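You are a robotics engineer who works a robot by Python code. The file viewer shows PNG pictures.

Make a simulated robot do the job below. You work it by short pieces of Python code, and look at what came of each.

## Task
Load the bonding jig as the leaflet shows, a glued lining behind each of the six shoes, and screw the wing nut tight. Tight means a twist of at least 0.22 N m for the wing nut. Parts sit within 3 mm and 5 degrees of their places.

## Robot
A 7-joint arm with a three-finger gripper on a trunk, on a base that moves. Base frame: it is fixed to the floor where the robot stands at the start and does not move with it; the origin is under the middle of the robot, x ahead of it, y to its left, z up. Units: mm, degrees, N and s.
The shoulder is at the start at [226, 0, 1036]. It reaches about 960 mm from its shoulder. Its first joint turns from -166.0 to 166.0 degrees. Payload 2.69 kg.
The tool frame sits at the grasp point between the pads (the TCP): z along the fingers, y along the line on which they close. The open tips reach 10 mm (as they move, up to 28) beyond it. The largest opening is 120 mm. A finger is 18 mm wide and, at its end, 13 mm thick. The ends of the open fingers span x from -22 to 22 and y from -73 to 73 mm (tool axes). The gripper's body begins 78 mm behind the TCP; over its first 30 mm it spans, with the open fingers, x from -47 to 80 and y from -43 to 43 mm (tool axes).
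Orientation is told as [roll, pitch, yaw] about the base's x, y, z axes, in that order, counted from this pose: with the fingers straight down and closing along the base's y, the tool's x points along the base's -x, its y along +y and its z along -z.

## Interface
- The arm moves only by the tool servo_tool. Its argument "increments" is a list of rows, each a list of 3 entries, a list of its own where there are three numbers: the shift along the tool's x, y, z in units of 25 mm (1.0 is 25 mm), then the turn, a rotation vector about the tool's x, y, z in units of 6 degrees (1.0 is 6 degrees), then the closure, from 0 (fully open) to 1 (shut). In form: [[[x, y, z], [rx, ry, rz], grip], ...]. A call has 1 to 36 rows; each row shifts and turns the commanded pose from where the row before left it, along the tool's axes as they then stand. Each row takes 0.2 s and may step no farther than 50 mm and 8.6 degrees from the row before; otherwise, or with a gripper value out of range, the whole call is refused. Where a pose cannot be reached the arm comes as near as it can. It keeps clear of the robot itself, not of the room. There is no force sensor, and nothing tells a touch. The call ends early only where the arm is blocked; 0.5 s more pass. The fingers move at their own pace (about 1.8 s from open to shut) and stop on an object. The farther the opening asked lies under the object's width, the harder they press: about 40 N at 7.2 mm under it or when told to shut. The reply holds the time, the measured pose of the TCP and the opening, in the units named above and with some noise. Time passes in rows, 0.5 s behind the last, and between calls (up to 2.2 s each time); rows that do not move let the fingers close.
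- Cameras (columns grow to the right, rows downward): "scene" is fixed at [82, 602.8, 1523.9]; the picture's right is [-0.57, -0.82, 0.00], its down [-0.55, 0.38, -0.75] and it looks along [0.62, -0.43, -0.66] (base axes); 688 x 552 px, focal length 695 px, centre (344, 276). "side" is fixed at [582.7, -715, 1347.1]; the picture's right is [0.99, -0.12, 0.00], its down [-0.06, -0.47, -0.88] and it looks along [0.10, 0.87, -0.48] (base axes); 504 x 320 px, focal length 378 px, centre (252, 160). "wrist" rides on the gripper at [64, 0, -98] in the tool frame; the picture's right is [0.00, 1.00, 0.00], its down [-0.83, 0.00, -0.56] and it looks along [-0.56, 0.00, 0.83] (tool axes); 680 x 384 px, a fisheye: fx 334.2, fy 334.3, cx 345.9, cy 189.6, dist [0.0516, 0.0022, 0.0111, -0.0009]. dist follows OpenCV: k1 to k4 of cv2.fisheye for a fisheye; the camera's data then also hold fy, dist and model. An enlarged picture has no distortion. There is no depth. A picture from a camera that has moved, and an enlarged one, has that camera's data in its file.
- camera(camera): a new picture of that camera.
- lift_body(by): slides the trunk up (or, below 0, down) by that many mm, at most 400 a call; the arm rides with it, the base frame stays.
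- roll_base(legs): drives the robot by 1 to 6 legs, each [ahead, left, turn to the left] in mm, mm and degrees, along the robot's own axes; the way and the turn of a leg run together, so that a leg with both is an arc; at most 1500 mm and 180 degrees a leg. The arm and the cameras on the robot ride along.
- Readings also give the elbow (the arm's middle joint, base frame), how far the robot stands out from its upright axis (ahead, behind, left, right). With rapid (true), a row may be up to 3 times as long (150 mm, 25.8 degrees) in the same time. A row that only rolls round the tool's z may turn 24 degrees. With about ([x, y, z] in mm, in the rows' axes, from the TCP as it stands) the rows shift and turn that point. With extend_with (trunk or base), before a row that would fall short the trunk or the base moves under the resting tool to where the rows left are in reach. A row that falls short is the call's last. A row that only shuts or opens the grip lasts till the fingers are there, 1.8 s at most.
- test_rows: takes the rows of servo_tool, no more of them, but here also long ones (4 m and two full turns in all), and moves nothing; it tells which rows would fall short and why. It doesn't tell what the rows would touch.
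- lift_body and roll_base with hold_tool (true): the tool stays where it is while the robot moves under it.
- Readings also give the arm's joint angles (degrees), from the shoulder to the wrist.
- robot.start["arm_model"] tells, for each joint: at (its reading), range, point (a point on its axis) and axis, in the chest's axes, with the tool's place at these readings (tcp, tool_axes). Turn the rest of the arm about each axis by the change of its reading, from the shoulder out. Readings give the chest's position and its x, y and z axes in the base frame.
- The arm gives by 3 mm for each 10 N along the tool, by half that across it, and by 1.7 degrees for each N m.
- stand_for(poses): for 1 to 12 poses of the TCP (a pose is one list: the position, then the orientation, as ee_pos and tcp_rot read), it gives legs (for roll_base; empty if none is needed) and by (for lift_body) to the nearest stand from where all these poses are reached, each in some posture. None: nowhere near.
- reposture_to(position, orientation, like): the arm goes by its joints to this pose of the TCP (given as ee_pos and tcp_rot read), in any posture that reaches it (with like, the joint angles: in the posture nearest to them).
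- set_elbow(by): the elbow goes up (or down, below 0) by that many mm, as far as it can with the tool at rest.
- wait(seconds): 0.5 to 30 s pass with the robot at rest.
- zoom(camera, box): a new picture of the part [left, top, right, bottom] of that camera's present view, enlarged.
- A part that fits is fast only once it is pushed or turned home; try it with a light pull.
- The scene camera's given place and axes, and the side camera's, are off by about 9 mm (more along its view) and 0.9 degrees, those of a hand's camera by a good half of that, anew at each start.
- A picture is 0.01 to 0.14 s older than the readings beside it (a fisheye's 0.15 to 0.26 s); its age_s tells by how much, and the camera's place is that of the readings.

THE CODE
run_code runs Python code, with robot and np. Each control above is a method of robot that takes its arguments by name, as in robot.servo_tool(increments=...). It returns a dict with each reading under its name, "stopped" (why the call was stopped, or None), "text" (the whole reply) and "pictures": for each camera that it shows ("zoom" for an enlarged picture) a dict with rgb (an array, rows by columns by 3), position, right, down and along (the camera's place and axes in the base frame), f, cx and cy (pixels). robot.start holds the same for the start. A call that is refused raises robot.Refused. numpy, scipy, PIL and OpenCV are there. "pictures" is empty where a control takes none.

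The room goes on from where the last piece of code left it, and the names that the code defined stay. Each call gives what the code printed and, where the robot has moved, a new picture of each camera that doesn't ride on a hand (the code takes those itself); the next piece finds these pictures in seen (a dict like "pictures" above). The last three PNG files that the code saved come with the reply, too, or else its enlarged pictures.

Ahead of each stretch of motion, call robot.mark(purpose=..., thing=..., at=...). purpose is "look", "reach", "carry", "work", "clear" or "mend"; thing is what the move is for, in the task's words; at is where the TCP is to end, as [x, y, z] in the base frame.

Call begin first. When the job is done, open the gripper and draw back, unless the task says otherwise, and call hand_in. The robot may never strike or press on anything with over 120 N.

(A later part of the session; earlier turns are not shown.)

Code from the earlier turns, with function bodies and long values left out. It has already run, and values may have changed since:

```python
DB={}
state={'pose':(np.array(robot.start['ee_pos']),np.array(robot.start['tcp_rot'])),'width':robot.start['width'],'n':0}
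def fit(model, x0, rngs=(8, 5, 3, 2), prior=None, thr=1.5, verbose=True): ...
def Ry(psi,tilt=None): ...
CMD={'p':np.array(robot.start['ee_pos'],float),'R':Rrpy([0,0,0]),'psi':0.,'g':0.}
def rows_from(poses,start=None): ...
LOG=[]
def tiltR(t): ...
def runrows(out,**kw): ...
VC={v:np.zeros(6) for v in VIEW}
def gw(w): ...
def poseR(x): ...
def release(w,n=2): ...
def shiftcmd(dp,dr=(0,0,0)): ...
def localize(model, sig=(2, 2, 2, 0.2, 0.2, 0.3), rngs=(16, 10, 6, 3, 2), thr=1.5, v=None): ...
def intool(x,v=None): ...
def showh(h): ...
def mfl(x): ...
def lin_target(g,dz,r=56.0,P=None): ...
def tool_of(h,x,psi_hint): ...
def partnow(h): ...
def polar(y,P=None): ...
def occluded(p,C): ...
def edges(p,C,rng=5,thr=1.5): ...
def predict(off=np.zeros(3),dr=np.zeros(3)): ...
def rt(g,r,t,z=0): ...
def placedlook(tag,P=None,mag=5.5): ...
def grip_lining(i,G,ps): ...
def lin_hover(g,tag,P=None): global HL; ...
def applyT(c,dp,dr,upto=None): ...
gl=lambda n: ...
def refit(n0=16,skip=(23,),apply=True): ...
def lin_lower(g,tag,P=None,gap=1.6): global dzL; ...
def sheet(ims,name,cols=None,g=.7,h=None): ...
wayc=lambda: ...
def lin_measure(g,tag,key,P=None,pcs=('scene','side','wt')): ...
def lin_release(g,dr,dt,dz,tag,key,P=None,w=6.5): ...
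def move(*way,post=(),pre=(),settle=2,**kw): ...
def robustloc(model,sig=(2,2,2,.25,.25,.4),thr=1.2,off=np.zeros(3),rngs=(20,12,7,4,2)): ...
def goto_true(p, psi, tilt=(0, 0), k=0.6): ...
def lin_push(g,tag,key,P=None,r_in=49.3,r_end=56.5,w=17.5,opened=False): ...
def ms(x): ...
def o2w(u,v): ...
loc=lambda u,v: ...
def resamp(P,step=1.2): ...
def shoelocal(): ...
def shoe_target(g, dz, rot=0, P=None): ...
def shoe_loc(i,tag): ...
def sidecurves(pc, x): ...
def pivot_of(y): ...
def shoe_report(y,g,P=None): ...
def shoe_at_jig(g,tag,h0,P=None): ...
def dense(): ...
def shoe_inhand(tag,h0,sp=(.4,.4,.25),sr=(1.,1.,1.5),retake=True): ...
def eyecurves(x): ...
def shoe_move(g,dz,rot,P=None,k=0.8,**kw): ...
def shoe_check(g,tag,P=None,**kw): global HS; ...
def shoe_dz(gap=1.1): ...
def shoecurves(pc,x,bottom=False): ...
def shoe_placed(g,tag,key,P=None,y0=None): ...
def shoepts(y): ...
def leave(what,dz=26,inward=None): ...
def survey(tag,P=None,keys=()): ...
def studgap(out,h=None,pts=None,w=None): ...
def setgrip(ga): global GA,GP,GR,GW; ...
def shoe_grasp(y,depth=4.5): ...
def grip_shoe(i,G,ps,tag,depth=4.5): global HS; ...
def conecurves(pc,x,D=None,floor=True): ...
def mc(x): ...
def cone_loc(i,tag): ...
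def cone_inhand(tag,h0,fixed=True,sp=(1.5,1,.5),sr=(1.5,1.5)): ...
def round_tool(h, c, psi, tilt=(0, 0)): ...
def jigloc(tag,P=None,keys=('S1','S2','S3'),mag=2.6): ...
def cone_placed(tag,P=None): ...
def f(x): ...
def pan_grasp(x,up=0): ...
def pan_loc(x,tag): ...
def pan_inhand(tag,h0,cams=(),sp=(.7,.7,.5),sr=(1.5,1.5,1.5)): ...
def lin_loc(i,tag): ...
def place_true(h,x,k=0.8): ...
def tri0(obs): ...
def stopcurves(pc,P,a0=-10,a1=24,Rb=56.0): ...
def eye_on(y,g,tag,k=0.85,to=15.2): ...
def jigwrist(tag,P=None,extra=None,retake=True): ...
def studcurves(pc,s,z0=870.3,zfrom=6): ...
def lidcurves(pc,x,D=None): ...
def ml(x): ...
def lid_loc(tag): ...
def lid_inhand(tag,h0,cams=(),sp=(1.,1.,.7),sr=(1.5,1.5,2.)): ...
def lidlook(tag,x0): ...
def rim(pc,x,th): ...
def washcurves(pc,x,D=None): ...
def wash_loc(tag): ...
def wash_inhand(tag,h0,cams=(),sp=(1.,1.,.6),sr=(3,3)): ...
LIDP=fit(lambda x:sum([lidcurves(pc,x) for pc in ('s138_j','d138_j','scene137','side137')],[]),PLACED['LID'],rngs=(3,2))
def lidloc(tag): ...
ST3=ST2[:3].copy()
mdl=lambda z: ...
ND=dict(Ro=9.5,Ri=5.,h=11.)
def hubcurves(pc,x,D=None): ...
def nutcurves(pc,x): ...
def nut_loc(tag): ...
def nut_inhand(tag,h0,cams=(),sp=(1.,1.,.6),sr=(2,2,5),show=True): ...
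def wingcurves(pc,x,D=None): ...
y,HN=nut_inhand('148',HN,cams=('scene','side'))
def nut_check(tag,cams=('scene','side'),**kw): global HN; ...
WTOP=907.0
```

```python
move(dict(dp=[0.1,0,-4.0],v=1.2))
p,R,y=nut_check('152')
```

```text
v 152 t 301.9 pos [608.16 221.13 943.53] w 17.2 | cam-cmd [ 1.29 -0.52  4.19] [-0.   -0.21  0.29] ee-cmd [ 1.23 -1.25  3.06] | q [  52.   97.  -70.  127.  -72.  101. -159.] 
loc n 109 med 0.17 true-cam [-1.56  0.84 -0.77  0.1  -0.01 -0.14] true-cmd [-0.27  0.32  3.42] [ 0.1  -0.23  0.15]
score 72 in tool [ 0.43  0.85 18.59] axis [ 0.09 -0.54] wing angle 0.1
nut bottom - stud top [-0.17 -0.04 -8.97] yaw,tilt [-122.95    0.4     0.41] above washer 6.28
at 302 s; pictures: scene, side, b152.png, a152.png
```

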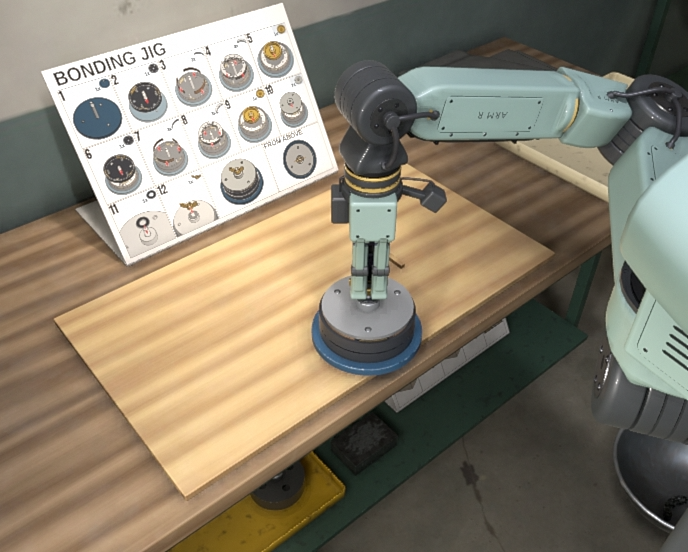

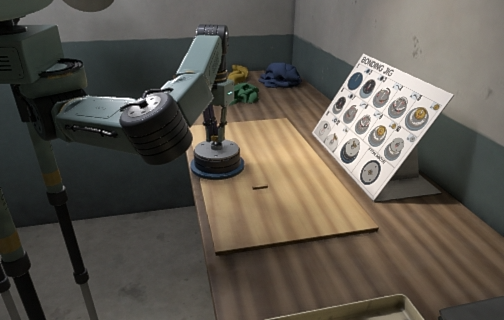

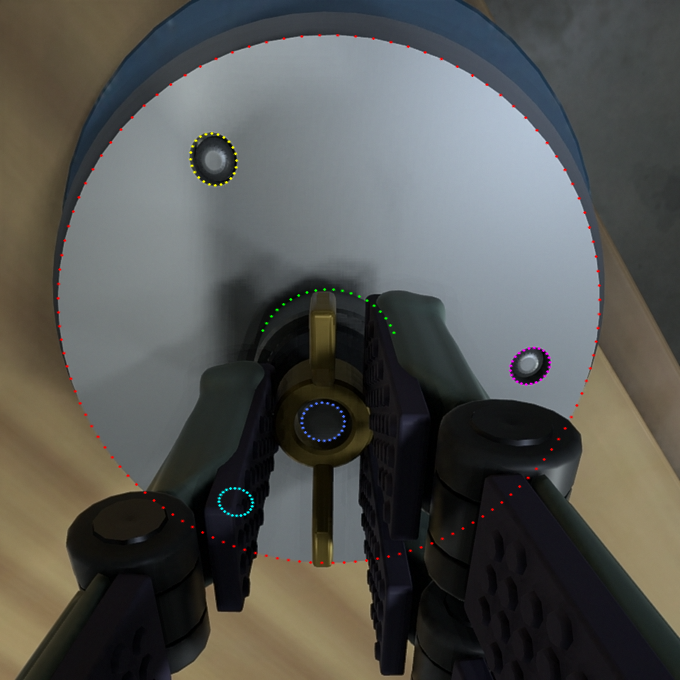

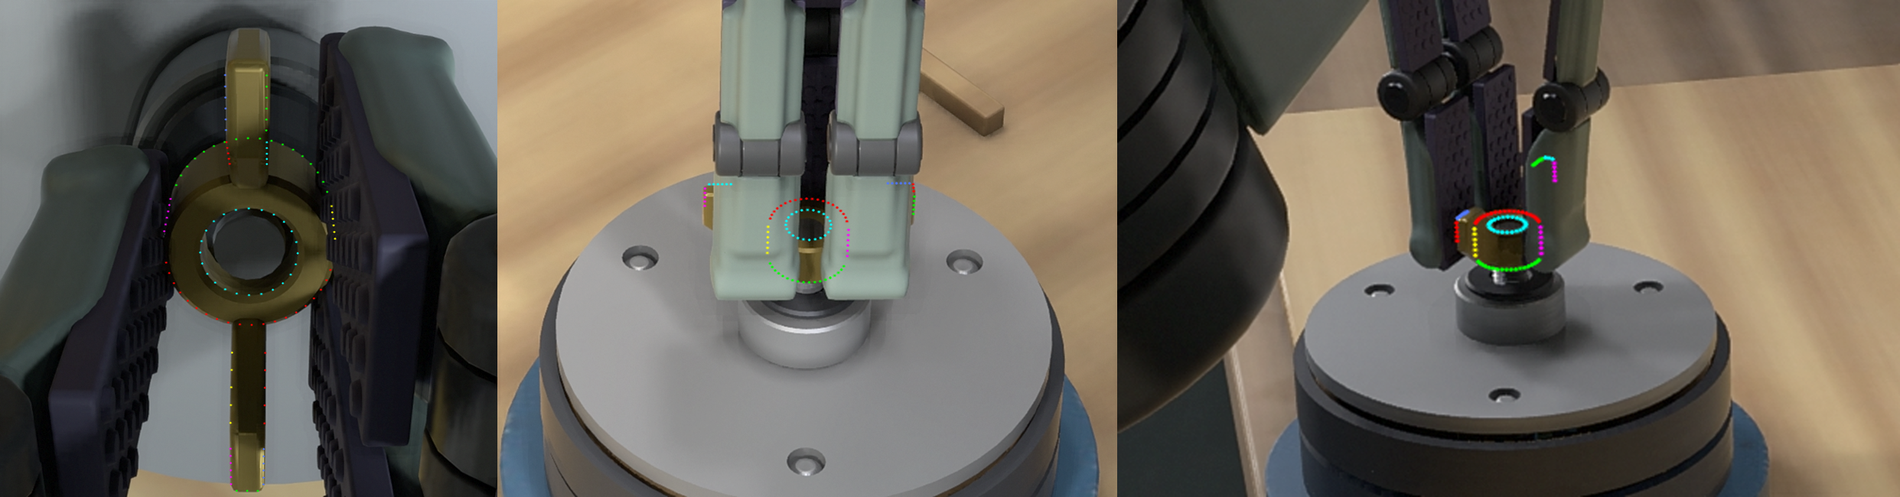

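```python
def turnrows(dpsi,off,dz=0,step=16,g=None,dxy=(0,0),ramp=1.5):
    # roll by dpsi about the axis through the tool point off; dz,dxy spread over the way
    n=int(np.ceil(abs(dpsi)/step+ramp));tt=np.linspace(0,n,400);ra=min(ramp,n/2);cs=np.cumsum(np.minimum(1,np.minimum(tt,n-tt)/ra));cs/=cs[-1]
    S=np.interp(np.arange(1,n+1),tt,cs);S[-1]=1;c=CMD['p']+CMD['R']@off;out=[]
    for s in S:
        ps=CMD['psi']+dpsi*s;R=Ry(ps,tiltR(CMD['tilt']))
        out.append((np.r_[c-R@off+np.r_[dxy,dz]*s,ps,CMD['tilt']],CMD['g'] if g is None else g))
    return out
OFF=np.array([0.3,0.7,0])
out=turnrows(-170,OFF,dz=0,step=14);out+=[out[-1]]*2
try: runrows(out);print('fast rows taken')
except robot.Refused as e:
    print('refused',e);out=turnrows(-170,OFF,step=8.4);out+=[out[-1]]*2;runrows(out)
p,R,y=nut_check('153');x=lidlook('153b',LIDP);print(x-LIDP)
```

```text
v 153 t 305.2 pos [604.53 223.01 941.58] w 17.2 | cam-cmd [-0.83  1.23  2.23] [ 0.2  -0.41  0.51] ee-cmd [0.44 1.42 2.86] | q [ 56. 110. -75. 127. -65.  89.   6.] 
fast rows taken
loc n 115 med 0.15 true-cam [-0.01 -0.7   0.38  0.07  0.04  0.01] true-cmd [-0.85  0.53  2.61] [ 0.28 -0.37  0.52]
score 76 in tool [ 0.41  0.94 18.65] axis [0.08 0.37] wing angle 0.1
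nut bottom - stud top [-0.2   0.25 -9.82] yaw,tilt [67.43  0.28  0.23] above washer 5.43
fit n 300 med 0.18 [605.25 222.78 891.55  25.56   0.18   0.03]
[ 0.02 -0.   -0.03 -0.01  0.04 -0.01]
at 305 s; pictures: scene, side, b153.png, a153.png, a153b.png
```

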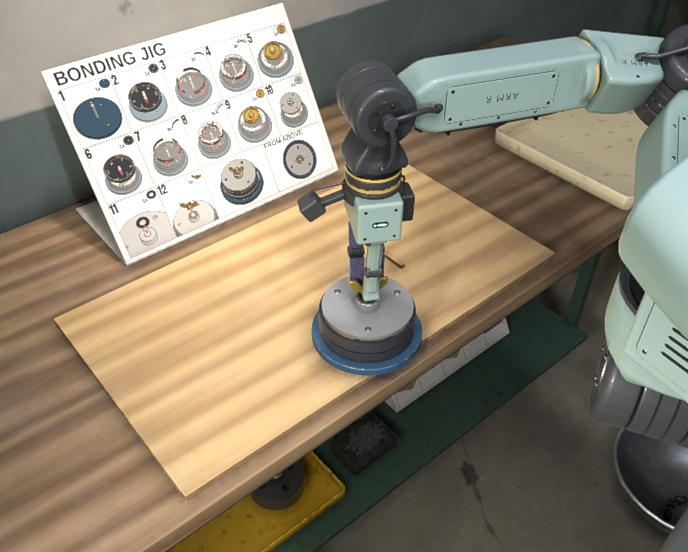

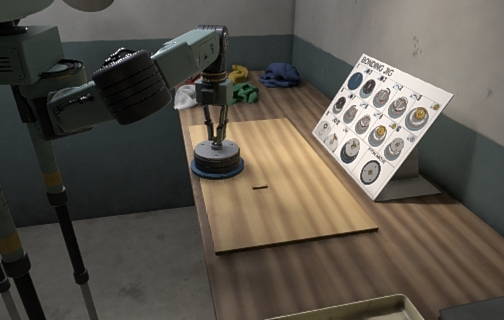

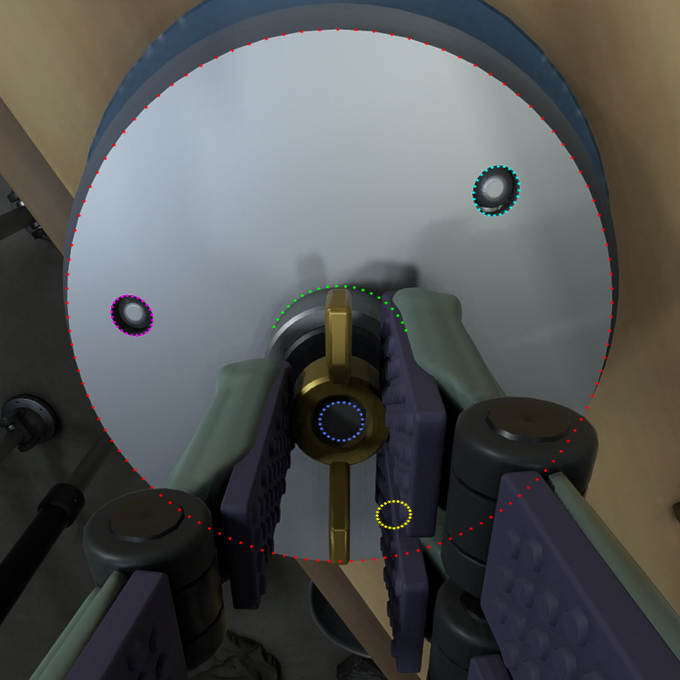

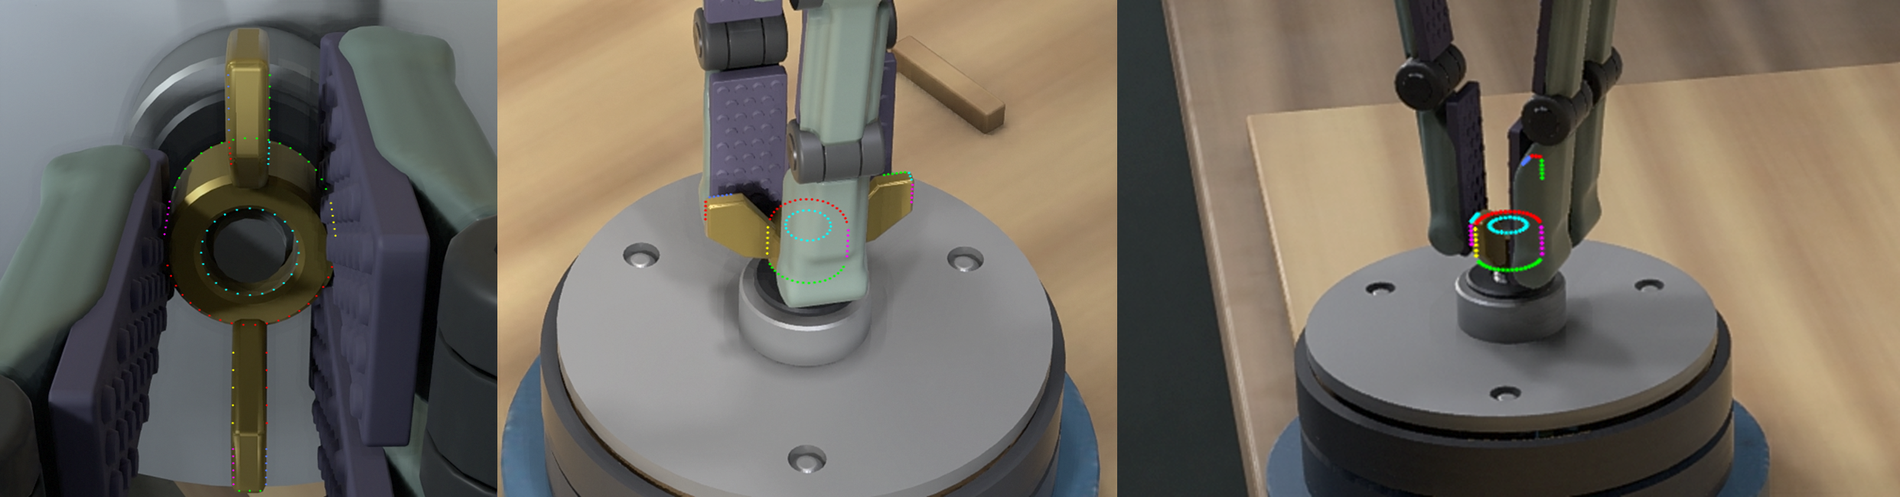

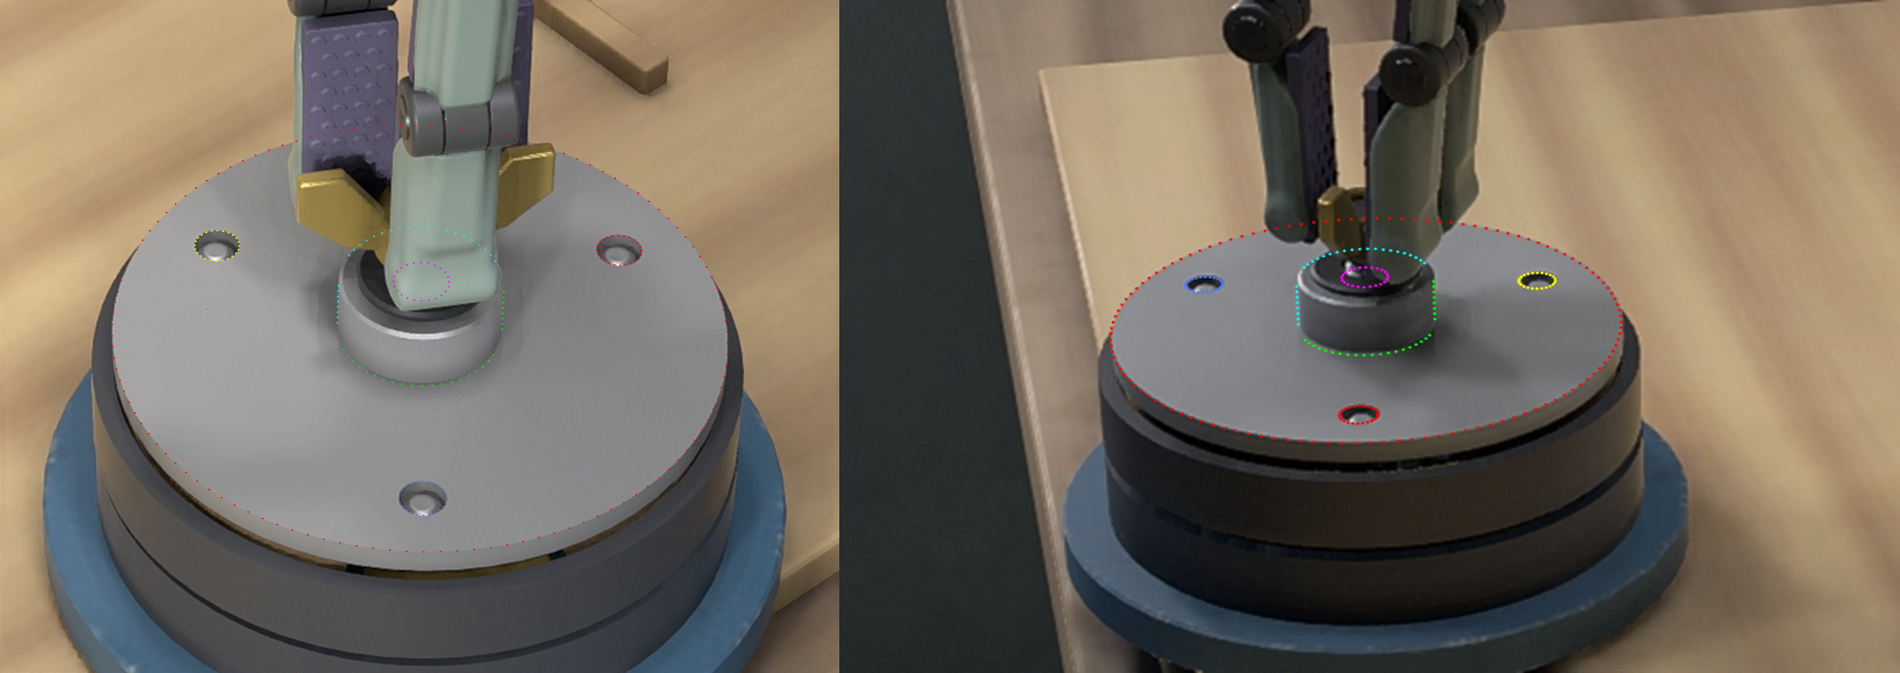

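```python
import inspect
def testout(out):
    poses=[(k[:3],Ry(k[3],tiltR(k[4:])),g) for k,g in out]
    r=robot.test_rows(increments=rows_from(poses));return r['text']
for d in (-160,-170,-185,-200):
    print(d,testout(turnrows(d,OFF,step=14)))
for d in (175,185,200):
    print(d,testout(turnrows(d,OFF,step=14)))
print(robot.start['arm_model'])
```

```text
-160 every row is in reach
-170 every row is in reach
-185 would fall short: row 14, 15 (row 14: joint 2, 7 at its end (1 is at the shoulder); short by 2.0 mm and 7.0 degrees; another posture of the arm reaches the last pose; with extend_with the robot looks for a place from which the rows are in reach)
-200 would fall short: row 14, 15, 16 (row 14: joint 2, 7 at its end (1 is at the shoulder); short by 2.0 mm and 10.0 degrees; another posture of the arm reaches the last pose; with extend_with the robot looks for a place from which the rows are in reach)
175 every row is in reach
185 every row is in reach
200 would fall short: row 15, 16 (row 15: joint 6, 7 at its end (1 is at the shoulder); short by 2.0 mm and 7.0 degrees; another posture of the arm reaches the last pose; with extend_with the robot looks for a place from which the rows are in reach)
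{'at': [87.76, 106.75, -51.69, 120.31, -53.88, 111.5, -134.47], 'range': [[-164.0, 164.0], [-66.0, 124.0], [-147.0, 147.0], [2.0, 147.0], [-164.0, 164.0], [-115.0, 115.0], [-172.0, 172.0]], 'point': [[100.0, 0.0, 100.0], [100.0, 0.0, 0.0], [104.0, -103.3, 31.1], [140.9, -337.1, 124.7], [231.0, -286.1, 186.3], [390.6, -123.6, 276.2], [390.6, -123.6, 206.2]], 'axis': [[0.0, 0.0, -1.0], [-0.9992, -0.0391, 0.0], [0.0374, -0.9568, 0.2883], [-0.6282, 0.2018, 0.7514], [0.652, 0.6635, 0.3669], [-0.7132, 0.7009, -0.0001], [0.0004, 0.0003, -1.0]], 'slides': [False, False, False, False, False, False, False], 'tcp': [390.7, -123.6, 40.8], 'tool_axes': [[-1.0, 0.0006, -0.0004], [0.0006, 1.0, 0.0003], [0.0004, 0.0003, -1.0]]}
at 305 s; pictures: scene, side
```

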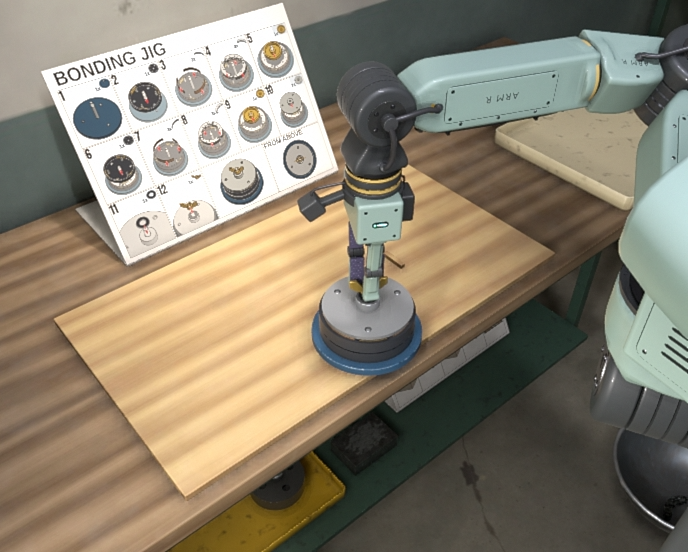

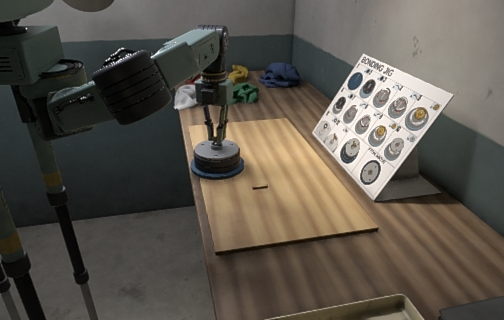

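```python
robot.mark(purpose='work',thing='wing nut screwed onto the stud',at=[605.7,222.2,941.0])
out=turnrows(-166,OFF,dz=-0.5,step=14);out+=[out[-1]]*1
r=runrows(out);print(r['text'])
p,R,y=nut_check('n154')
x=lidlook('l154',LIDP);print(x-LIDP)
```

```text
v 154 t 308.4 pos [607.33 222.08 941.23] w 17.2 | cam-cmd [0.47 0.11 2.4 ] [ 0.01 -0.18  0.35] ee-cmd [ 0.44 -0.17  0.46] | q [ 56. 112. -76. 127. -64.  87. 171.] 
time_s: 308.4
ee_pos: [607.3, 221.8, 939.3]
tcp_rot: [-0.1, 0.0, 81.0]
width: 17.2
joint angles: [56.3, 112.1, -76.3, 126.8, -64.3, 87.2, 171.3]
elbow: [467.3, -111.7, 1178.1]
joints allow a turn about the tool's z of: [0.0, -350.0]
trunk travel left (down, up): [-613.0, 0.0]
robot x, y, heading: [32.6, 146.3, -0.1]
stands out: [622.0, 306.0, 306.0, 325.0]
chest position: [156.7, 145.5, 1035.4]
chest axes: [[1.0, -0.0027, 0.0002], [0.0027, 1.0, 0.0001], [-0.0002, -0.0001, 1.0]]
loc n 71 med 0.14 true-cam [-0.69  0.39 -0.08  0.08 -0.08 -0.  ] true-cmd [-0.22  0.5   2.32] [ 0.09 -0.25  0.35]
score 82 in tool [ 0.44  0.94 18.24] axis [-0.95  0.42] wing angle -0.4
nut bottom - stud top [ -0.03  -0.2  -10.22] yaw,tilt [-98.21  -0.98  -0.3 ] above washer 5.03
fit n 283 med 0.18 [605.25 222.77 891.54  25.56   0.17   0.04]
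[ 0.03 -0.01 -0.04 -0.01  0.02 -0.01]
at 308 s; pictures: scene, side, bn154.png, an154.png, al154.png
```

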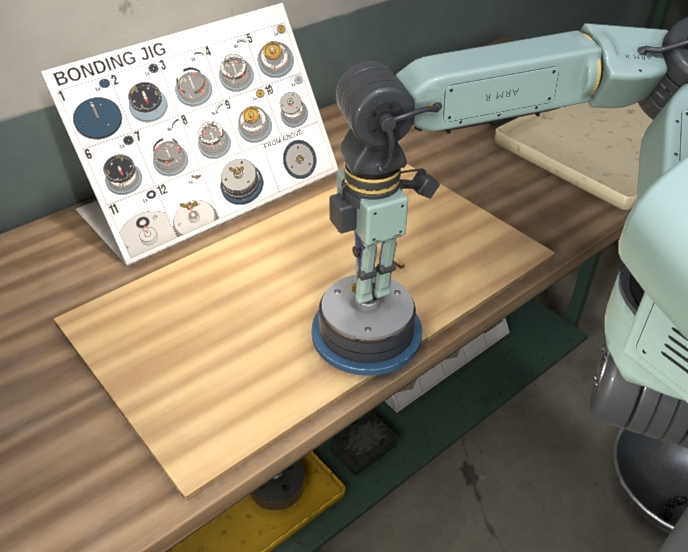

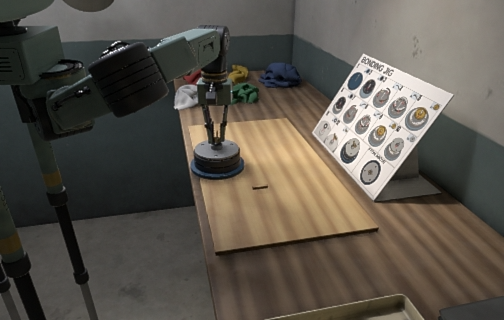

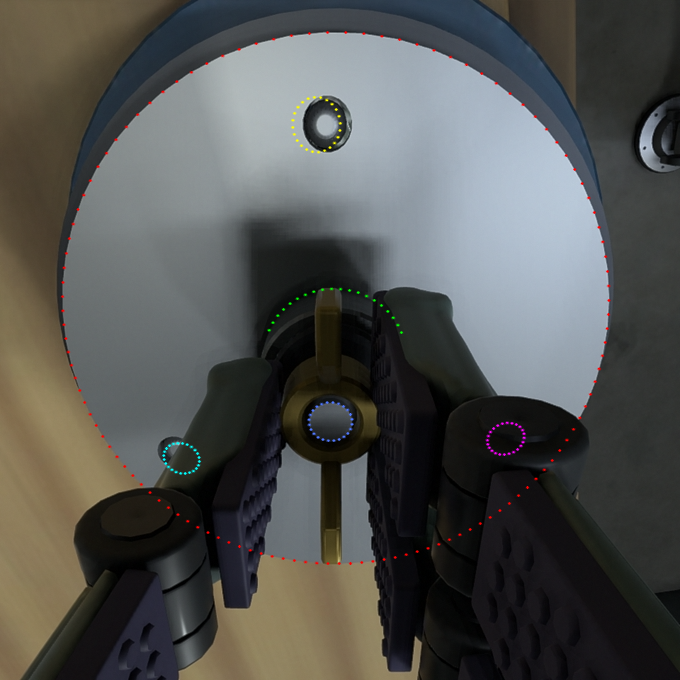

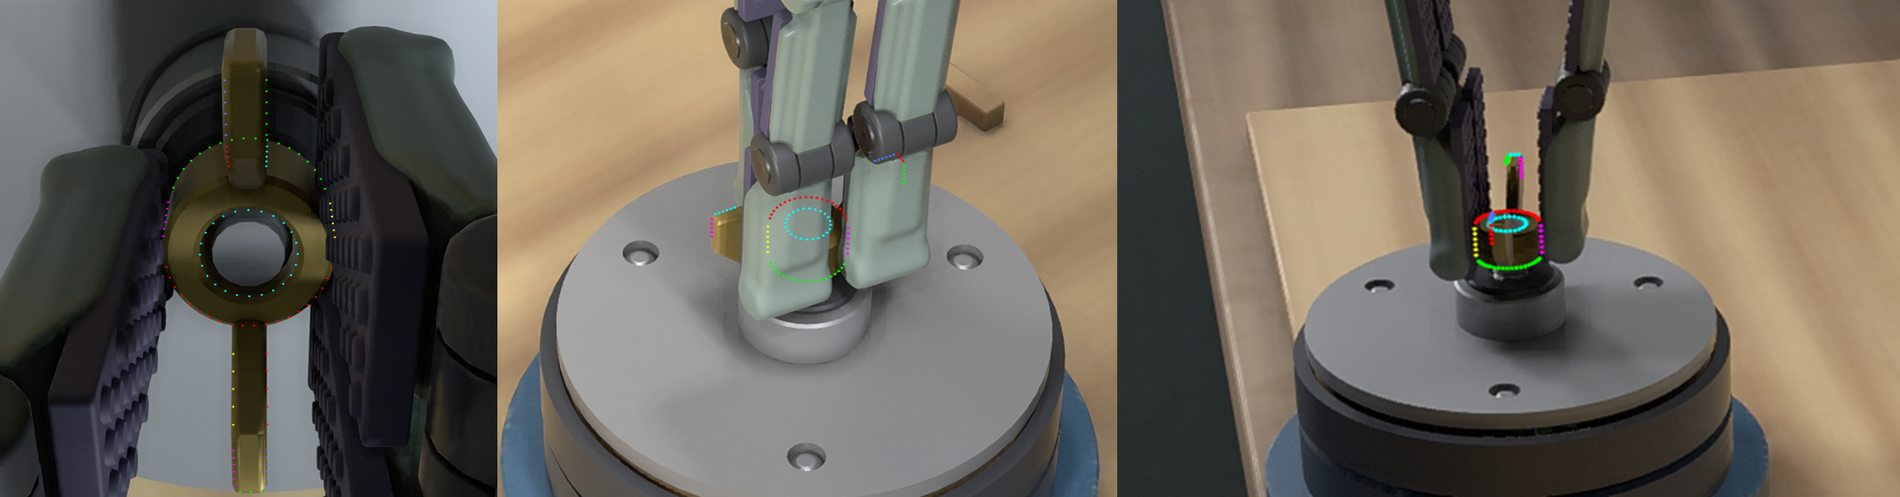

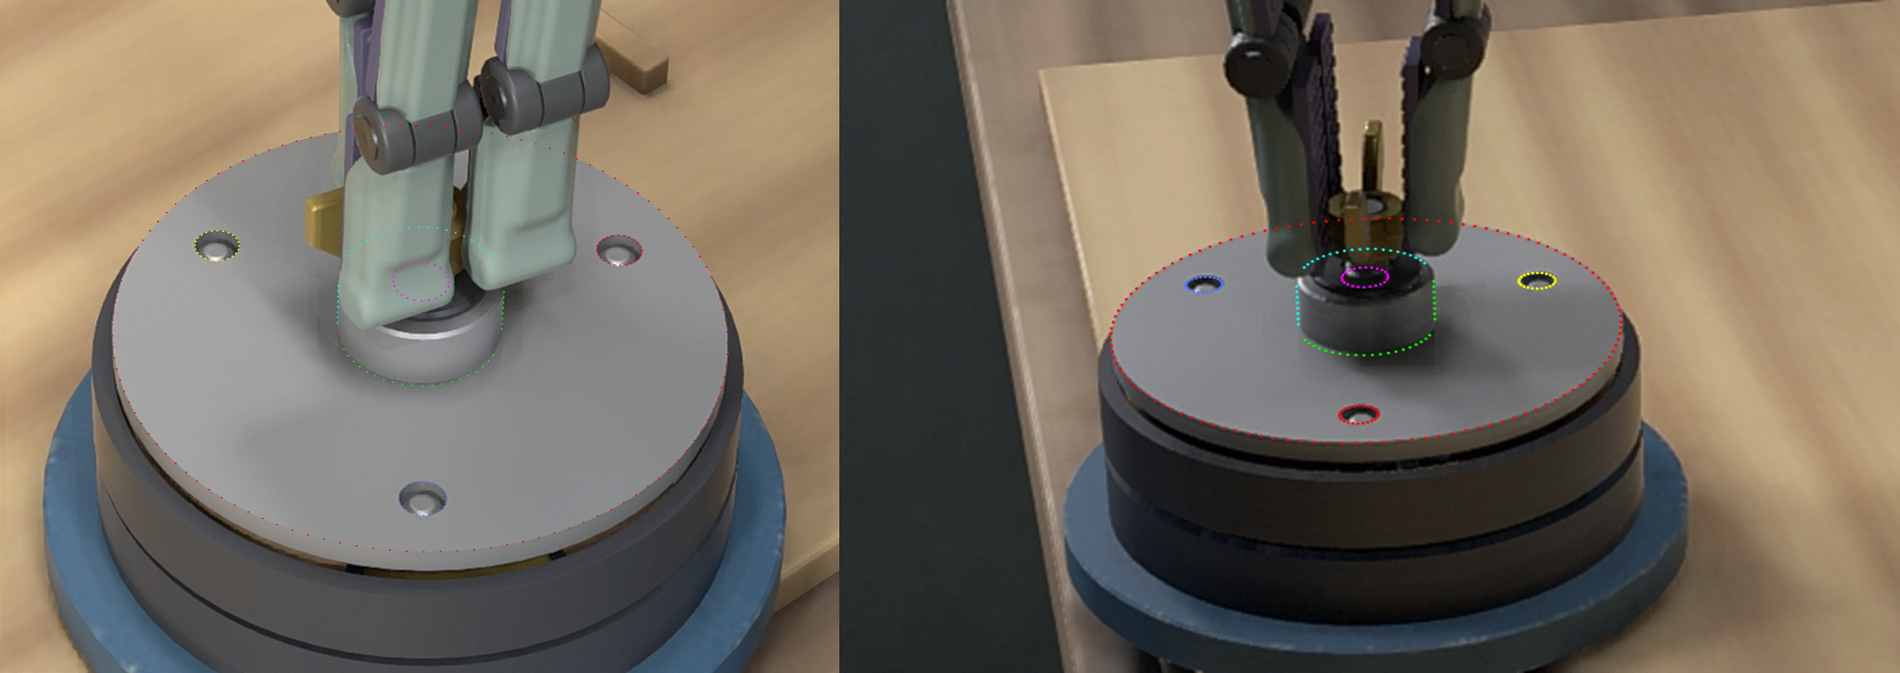

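```python
NUTZ=WTOP+4.95; WING=81.8
robot.mark(purpose='reach',thing='wing nut, regrip for the next turn',at=[605.7,222.2,round(NUTZ+2.5+27.45,1)])
release(62,n=1)
out=turnrows(347,OFF,dz=(NUTZ+2.5+27.45)-CMD['p'][2],step=22,g=gw(62));out+=[out[-1]]*1
r=runrows(out);print(r['text'])
p,R=lidloc('n155');print('stud in tool',R.T@(ST3-p),'true z',p[2])
```

```text
v 155 t 309.3 pos [607.92 221.43 937.8 ] w 62.0 | cam-cmd [ 1.06 -0.53 -1.04] [ 0.06 -0.23  0.17] ee-cmd [0.84 0.53 0.36] | q [ 56. 112. -77. 127. -64.  87. 171.] 
v 156 t 313.3 pos [608.14 222.25 942.49] w 62.0 | cam-cmd [1.26 0.46 0.59] [0.07 0.06 0.23] ee-cmd [ 0.52 -0.7   1.1 ] | q [  52.   97.  -69.  126.  -71.  102. -170.] 
time_s: 313.3
ee_pos: [607.4, 221.1, 943.0]
tcp_rot: [0.3, 0.1, 68.0]
width: 62.0
joint angles: [51.6, 97.4, -69.3, 126.3, -71.1, 101.9, -170.1]
elbow: [503.3, -116.1, 1091.7]
joints allow a turn about the tool's z of: [350.0, 0.0]
trunk travel left (down, up): [-613.0, 0.0]
robot x, y, heading: [32.6, 146.3, -0.1]
stands out: [627.0, 306.0, 306.0, 325.0]
chest position: [157.2, 145.2, 1033.6]
chest axes: [[1.0, -0.0028, 0.0], [0.0028, 1.0, 0.0], [0.0, 0.0, 1.0]]
loc n 91 med 0.14 true-cam [-1.11 -0.21 -0.14  0.04 -0.08  0.05] true-cmd [0.15 0.24 0.46] [ 0.12 -0.02  0.28]
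stud in tool [ 0.32  1.18 20.11] true z 942.3551427746462
at 313 s; pictures: scene, side, bn155.png
```

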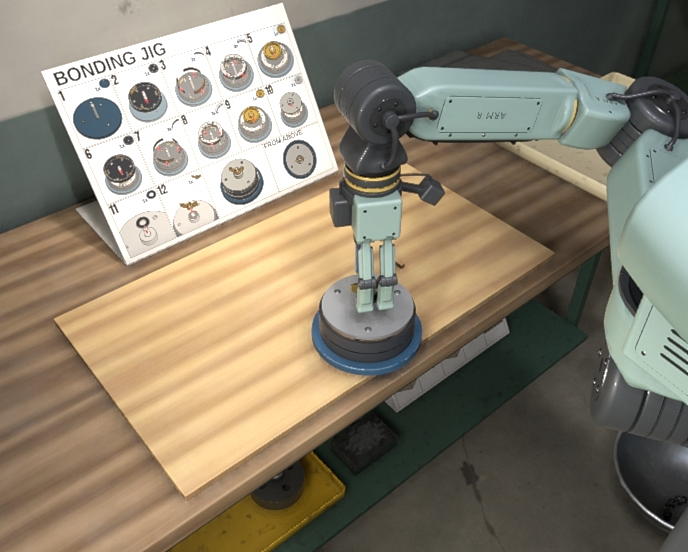

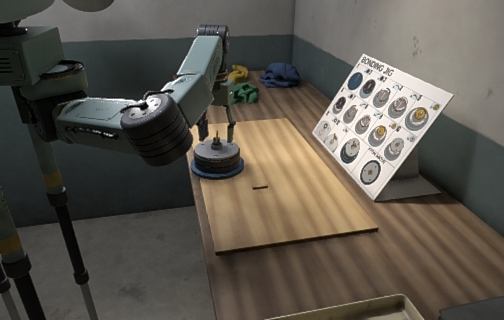

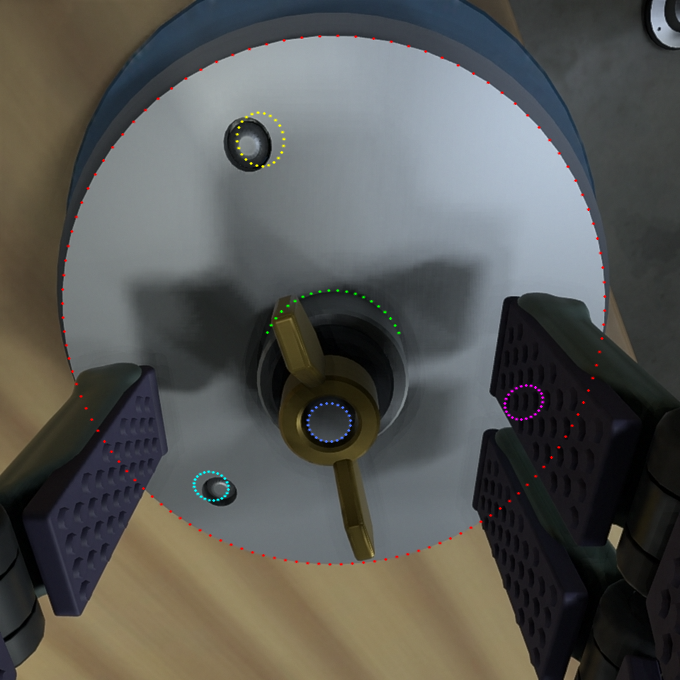

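```python
p,R=lidloc('n155b');print('stud in tool',R.T@(ST3-p),'true z',p[2])
x=lidlook('l155',LIDP);print(x-LIDP)
```

```text
loc n 90 med 0.13 true-cam [-1.07 -0.24 -0.14  0.06 -0.05  0.01] true-cmd [0.19 0.22 0.45] [0.14 0.02 0.24]
stud in tool [ 0.32  1.22 20.1 ] true z 942.3480507004797
fit n 284 med 0.2 [605.25 222.76 891.55  25.54   0.17   0.04]
[ 0.02 -0.02 -0.03 -0.03  0.03 -0.01]
at 313 s; pictures: bn155b.png, al155.png
```

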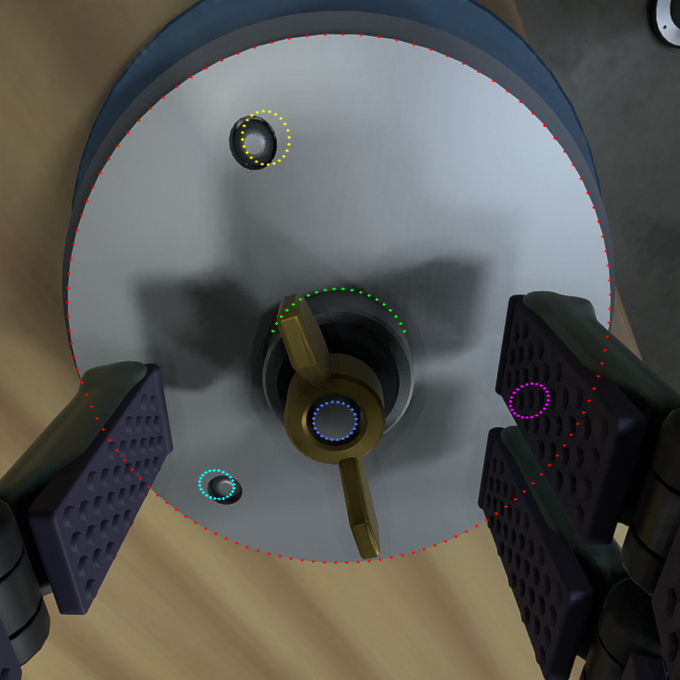

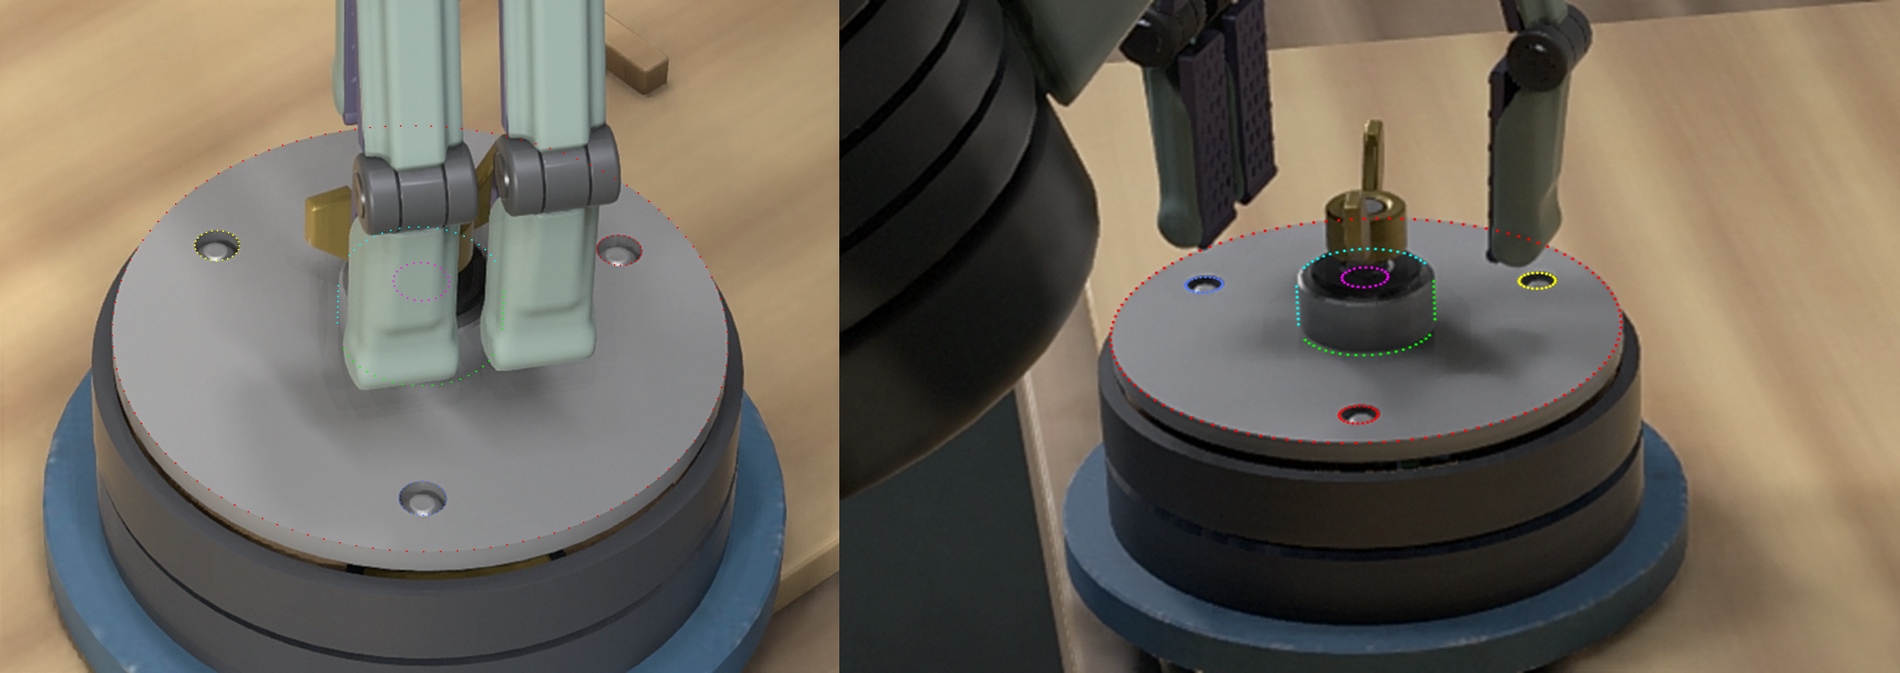

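```python
print([k for k in DB if k.startswith('wl')][-14:])
k='wln155b';print({a:b for a,b in DB[k].items() if a not in ('rgb','g','gray') and np.size(b)<20})
```

```text
['wl130', 'wl132', 'wl141', 'wl142', 'wl144', 'wl148', 'wl149', 'wl150', 'wl151', 'wl152', 'wl153', 'wln154', 'wln155', 'wln155b']
{'position': array([ 584.9,  162.8, 1040.6]), 'right': array([-0.93,  0.37,  0.  ]), 'down': array([0.31, 0.77, 0.56]), 'along': array([ 0.2 ,  0.52, -0.83]), 'f': 624.0, 'cx': 335.5, 'cy': 488.6, 'age_s': 0.208, 'cam': 'wrist', 'pose': (array([607.4, 221.1, 943. ]), array([ 0.3,  0.1, 68. ])), 'view': 156, 'width': 62.0}
at 313 s; pictures: none, as the robot has not moved
```

```python
def holeyaw(pc,L=None,idx=(4,)):
    L=LIDP if L is None else L;best=None
    for d in np.arange(-5,5.1,1.):
        mdl=lambda a:[c for i,c in enumerate(lidcurves(pc,L+np.r_[0,0,0,a[0],0,0])) if i in (4,5,6)]
        try: a=fit(mdl,[d],rngs=(4,2),thr=1.2,verbose=False)
        except Exception: continue
        sc=sum(len(edges(DB[q],C,1.2,1.2)[0]) for q,C in mdl(a))
        if best is None or sc>best[0]: best=(sc,a[0])
    return best
LG={l['n']:l for l in LOG}
for k in [k for k in DB if k.startswith('wl')][-12:]:
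    v=DB[k]['view'];print(k,v,'rpy',DB[k]['pose'][1],'q7',LG[v]['q'][6],'age',DB[k]['age_s'],'VC',VC.get(v),'lid apparent yaw',holeyaw(k))
```

```text
wl141 141 rpy [ -0.1  -0.2 -69.9] q7 -36.5 age 0.217 VC [-1.53  0.08 -0.04 -0.   -0.04 -0.09] lid apparent yaw (50, np.float64(0.033978372178969325))
wl142 142 rpy [  0.    0.  -70.3] q7 -35.9 age 0.221 VC [-1.27 -0.51  1.01  0.07 -0.01 -0.26] lid apparent yaw (41, np.float64(0.04040170095665413))
wl144 144 rpy [  0.1   0.  -70.3] q7 -35.8 age 0.226 VC [-1.54  0.13  0.43  0.09  0.04 -0.1 ] lid apparent yaw (44, np.float64(0.02493630926087902))
wl148 148 rpy [ 0.1  0.1 57. ] q7 -159.0 age 0.217 VC [-0.02  1.92  0.58  0.11 -0.03 -0.23] lid apparent yaw (41, np.float64(0.056376852468656986))
wl149 149 rpy [ 0.1  0.1 57. ] q7 -159.0 age 0.22 VC [-0.95  0.09 -0.2   0.06 -0.06 -0.13] lid apparent yaw (41, np.float64(0.02450524608608502))
wl150 150 rpy [ 0.1  0.1 57. ] q7 -159.0 age 0.224 VC [-0.55  1.6   0.52  0.13 -0.04 -0.13] lid apparent yaw (42, np.float64(0.025813971413691912))
wl151 151 rpy [ 0.   0.1 57. ] q7 -158.9 age 0.227 VC [-1.5   0.82 -0.67  0.11 -0.04 -0.14] lid apparent yaw (39, np.float64(0.06694976490474967))
wl152 152 rpy [ 0.  0. 57.] q7 -158.9 age 0.231 VC [-1.56  0.84 -0.77  0.1  -0.01 -0.14] lid apparent yaw (40, np.float64(0.035725763161712665))
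wl153 153 rpy [   0.     0.1 -112.8] q7 6.3 age 0.206 VC [-0.01 -0.7   0.38  0.07  0.04  0.01] lid apparent yaw (37, np.float64(-0.0011525684929832153))
wln154 154 rpy [-0.1  0.  81. ] q7 171.3 age 0.23 VC [-0.69  0.39 -0.08  0.08 -0.08 -0.  ] lid apparent yaw (15, np.float64(-2.667743707540993))
wln155 156 rpy [ 0.3  0.1 68. ] q7 -170.1 age 0.208 VC [-1.07 -0.24 -0.14  0.06 -0.05  0.01] lid apparent yaw (36, np.float64(3.2308486057032066))
wln155b 156 rpy [ 0.3  0.1 68. ] q7 -170.1 age 0.208 VC [-1.07 -0.24 -0.14  0.06 -0.05  0.01] lid apparent yaw (43, np.float64(3.250334503232341))
at 313 s; pictures: none, as the robot has not moved
```

```python
robot.mark(purpose='work',thing='wing nut screwed onto the stud',at=[605.7,222.2,round(CMD['p'][2]-1.8,1)])
move(pre=[gw(8)])
assert 15<state['width']<19.5,state['width']
out=turnrows(-347,OFF,dz=-1.8,step=17);out+=[out[-1]]*2
r=runrows(out);print(r['text'])
def resetHN(z,a):
    global HN
    c,s=np.cos(np.radians(a)),np.sin(np.radians(a))
    HN=(np.array([.4,.94,z]),np.array([[c,s,0],[s,-c,0],[0,0,-1.]]))
resetHN(942.35-(NUTZ+ND['h']),13)
p,R,y=nut_check('n157')
x=lidlook('l157',LIDP);print(x-LIDP)
```

```text
v 157 t 314.6 pos [607.16 220.84 941.98] w 17.5 | cam-cmd [ 0.28 -0.96  0.08] [0.08 0.11 0.42] ee-cmd [ 0.52  0.   -0.4 ] | q [  52.   97.  -69.  126.  -71.  102. -170.] 
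v 158 t 319.9 pos [607.14 220.51 939.25] w 17.5 | cam-cmd [ 0.28 -1.46 -0.85] [ 0.02 -0.23 -0.12] ee-cmd [-0.46 -0.57 -0.7 ] | q [ 57. 113. -77. 127. -64.  86. 171.] 
time_s: 319.9
ee_pos: [606.4, 221.4, 939.4]
tcp_rot: [0.1, 0.0, 80.6]
width: 17.5
joint angles: [56.6, 113.0, -76.9, 127.0, -63.9, 86.1, 171.3]
elbow: [466.6, -110.9, 1186.5]
joints allow a turn about the tool's z of: [0.0, -350.0]
trunk travel left (down, up): [-613.0, 0.0]
robot x, y, heading: [32.6, 146.3, -0.1]
stands out: [622.0, 306.0, 306.0, 325.0]
chest position: [155.8, 146.6, 1036.1]
chest axes: [[1.0, -0.0028, -0.0002], [0.0028, 1.0, 0.0], [0.0002, 0.0, 1.0]]
loc n 92 med 0.18 true-cam [-0.87  1.91  0.95  0.14 -0.03  0.01] true-cmd [-0.6   0.46  0.1 ] [ 0.16 -0.26 -0.11]
score 59 in tool [ 0.57  0.57 18.69] axis [ 0.62 -0.86] wing angle 18.1
nut bottom - stud top [ -0.26  -0.06 -11.62] yaw,tilt [-117.17    0.84    0.72] above washer 3.64
fit n 278 med 0.18 [605.27 222.74 891.56  25.55   0.17   0.04]
[ 0.04 -0.04 -0.02 -0.02  0.03 -0.01]
at 320 s; pictures: scene, side, bn157.png, an157.png, al157.png
```

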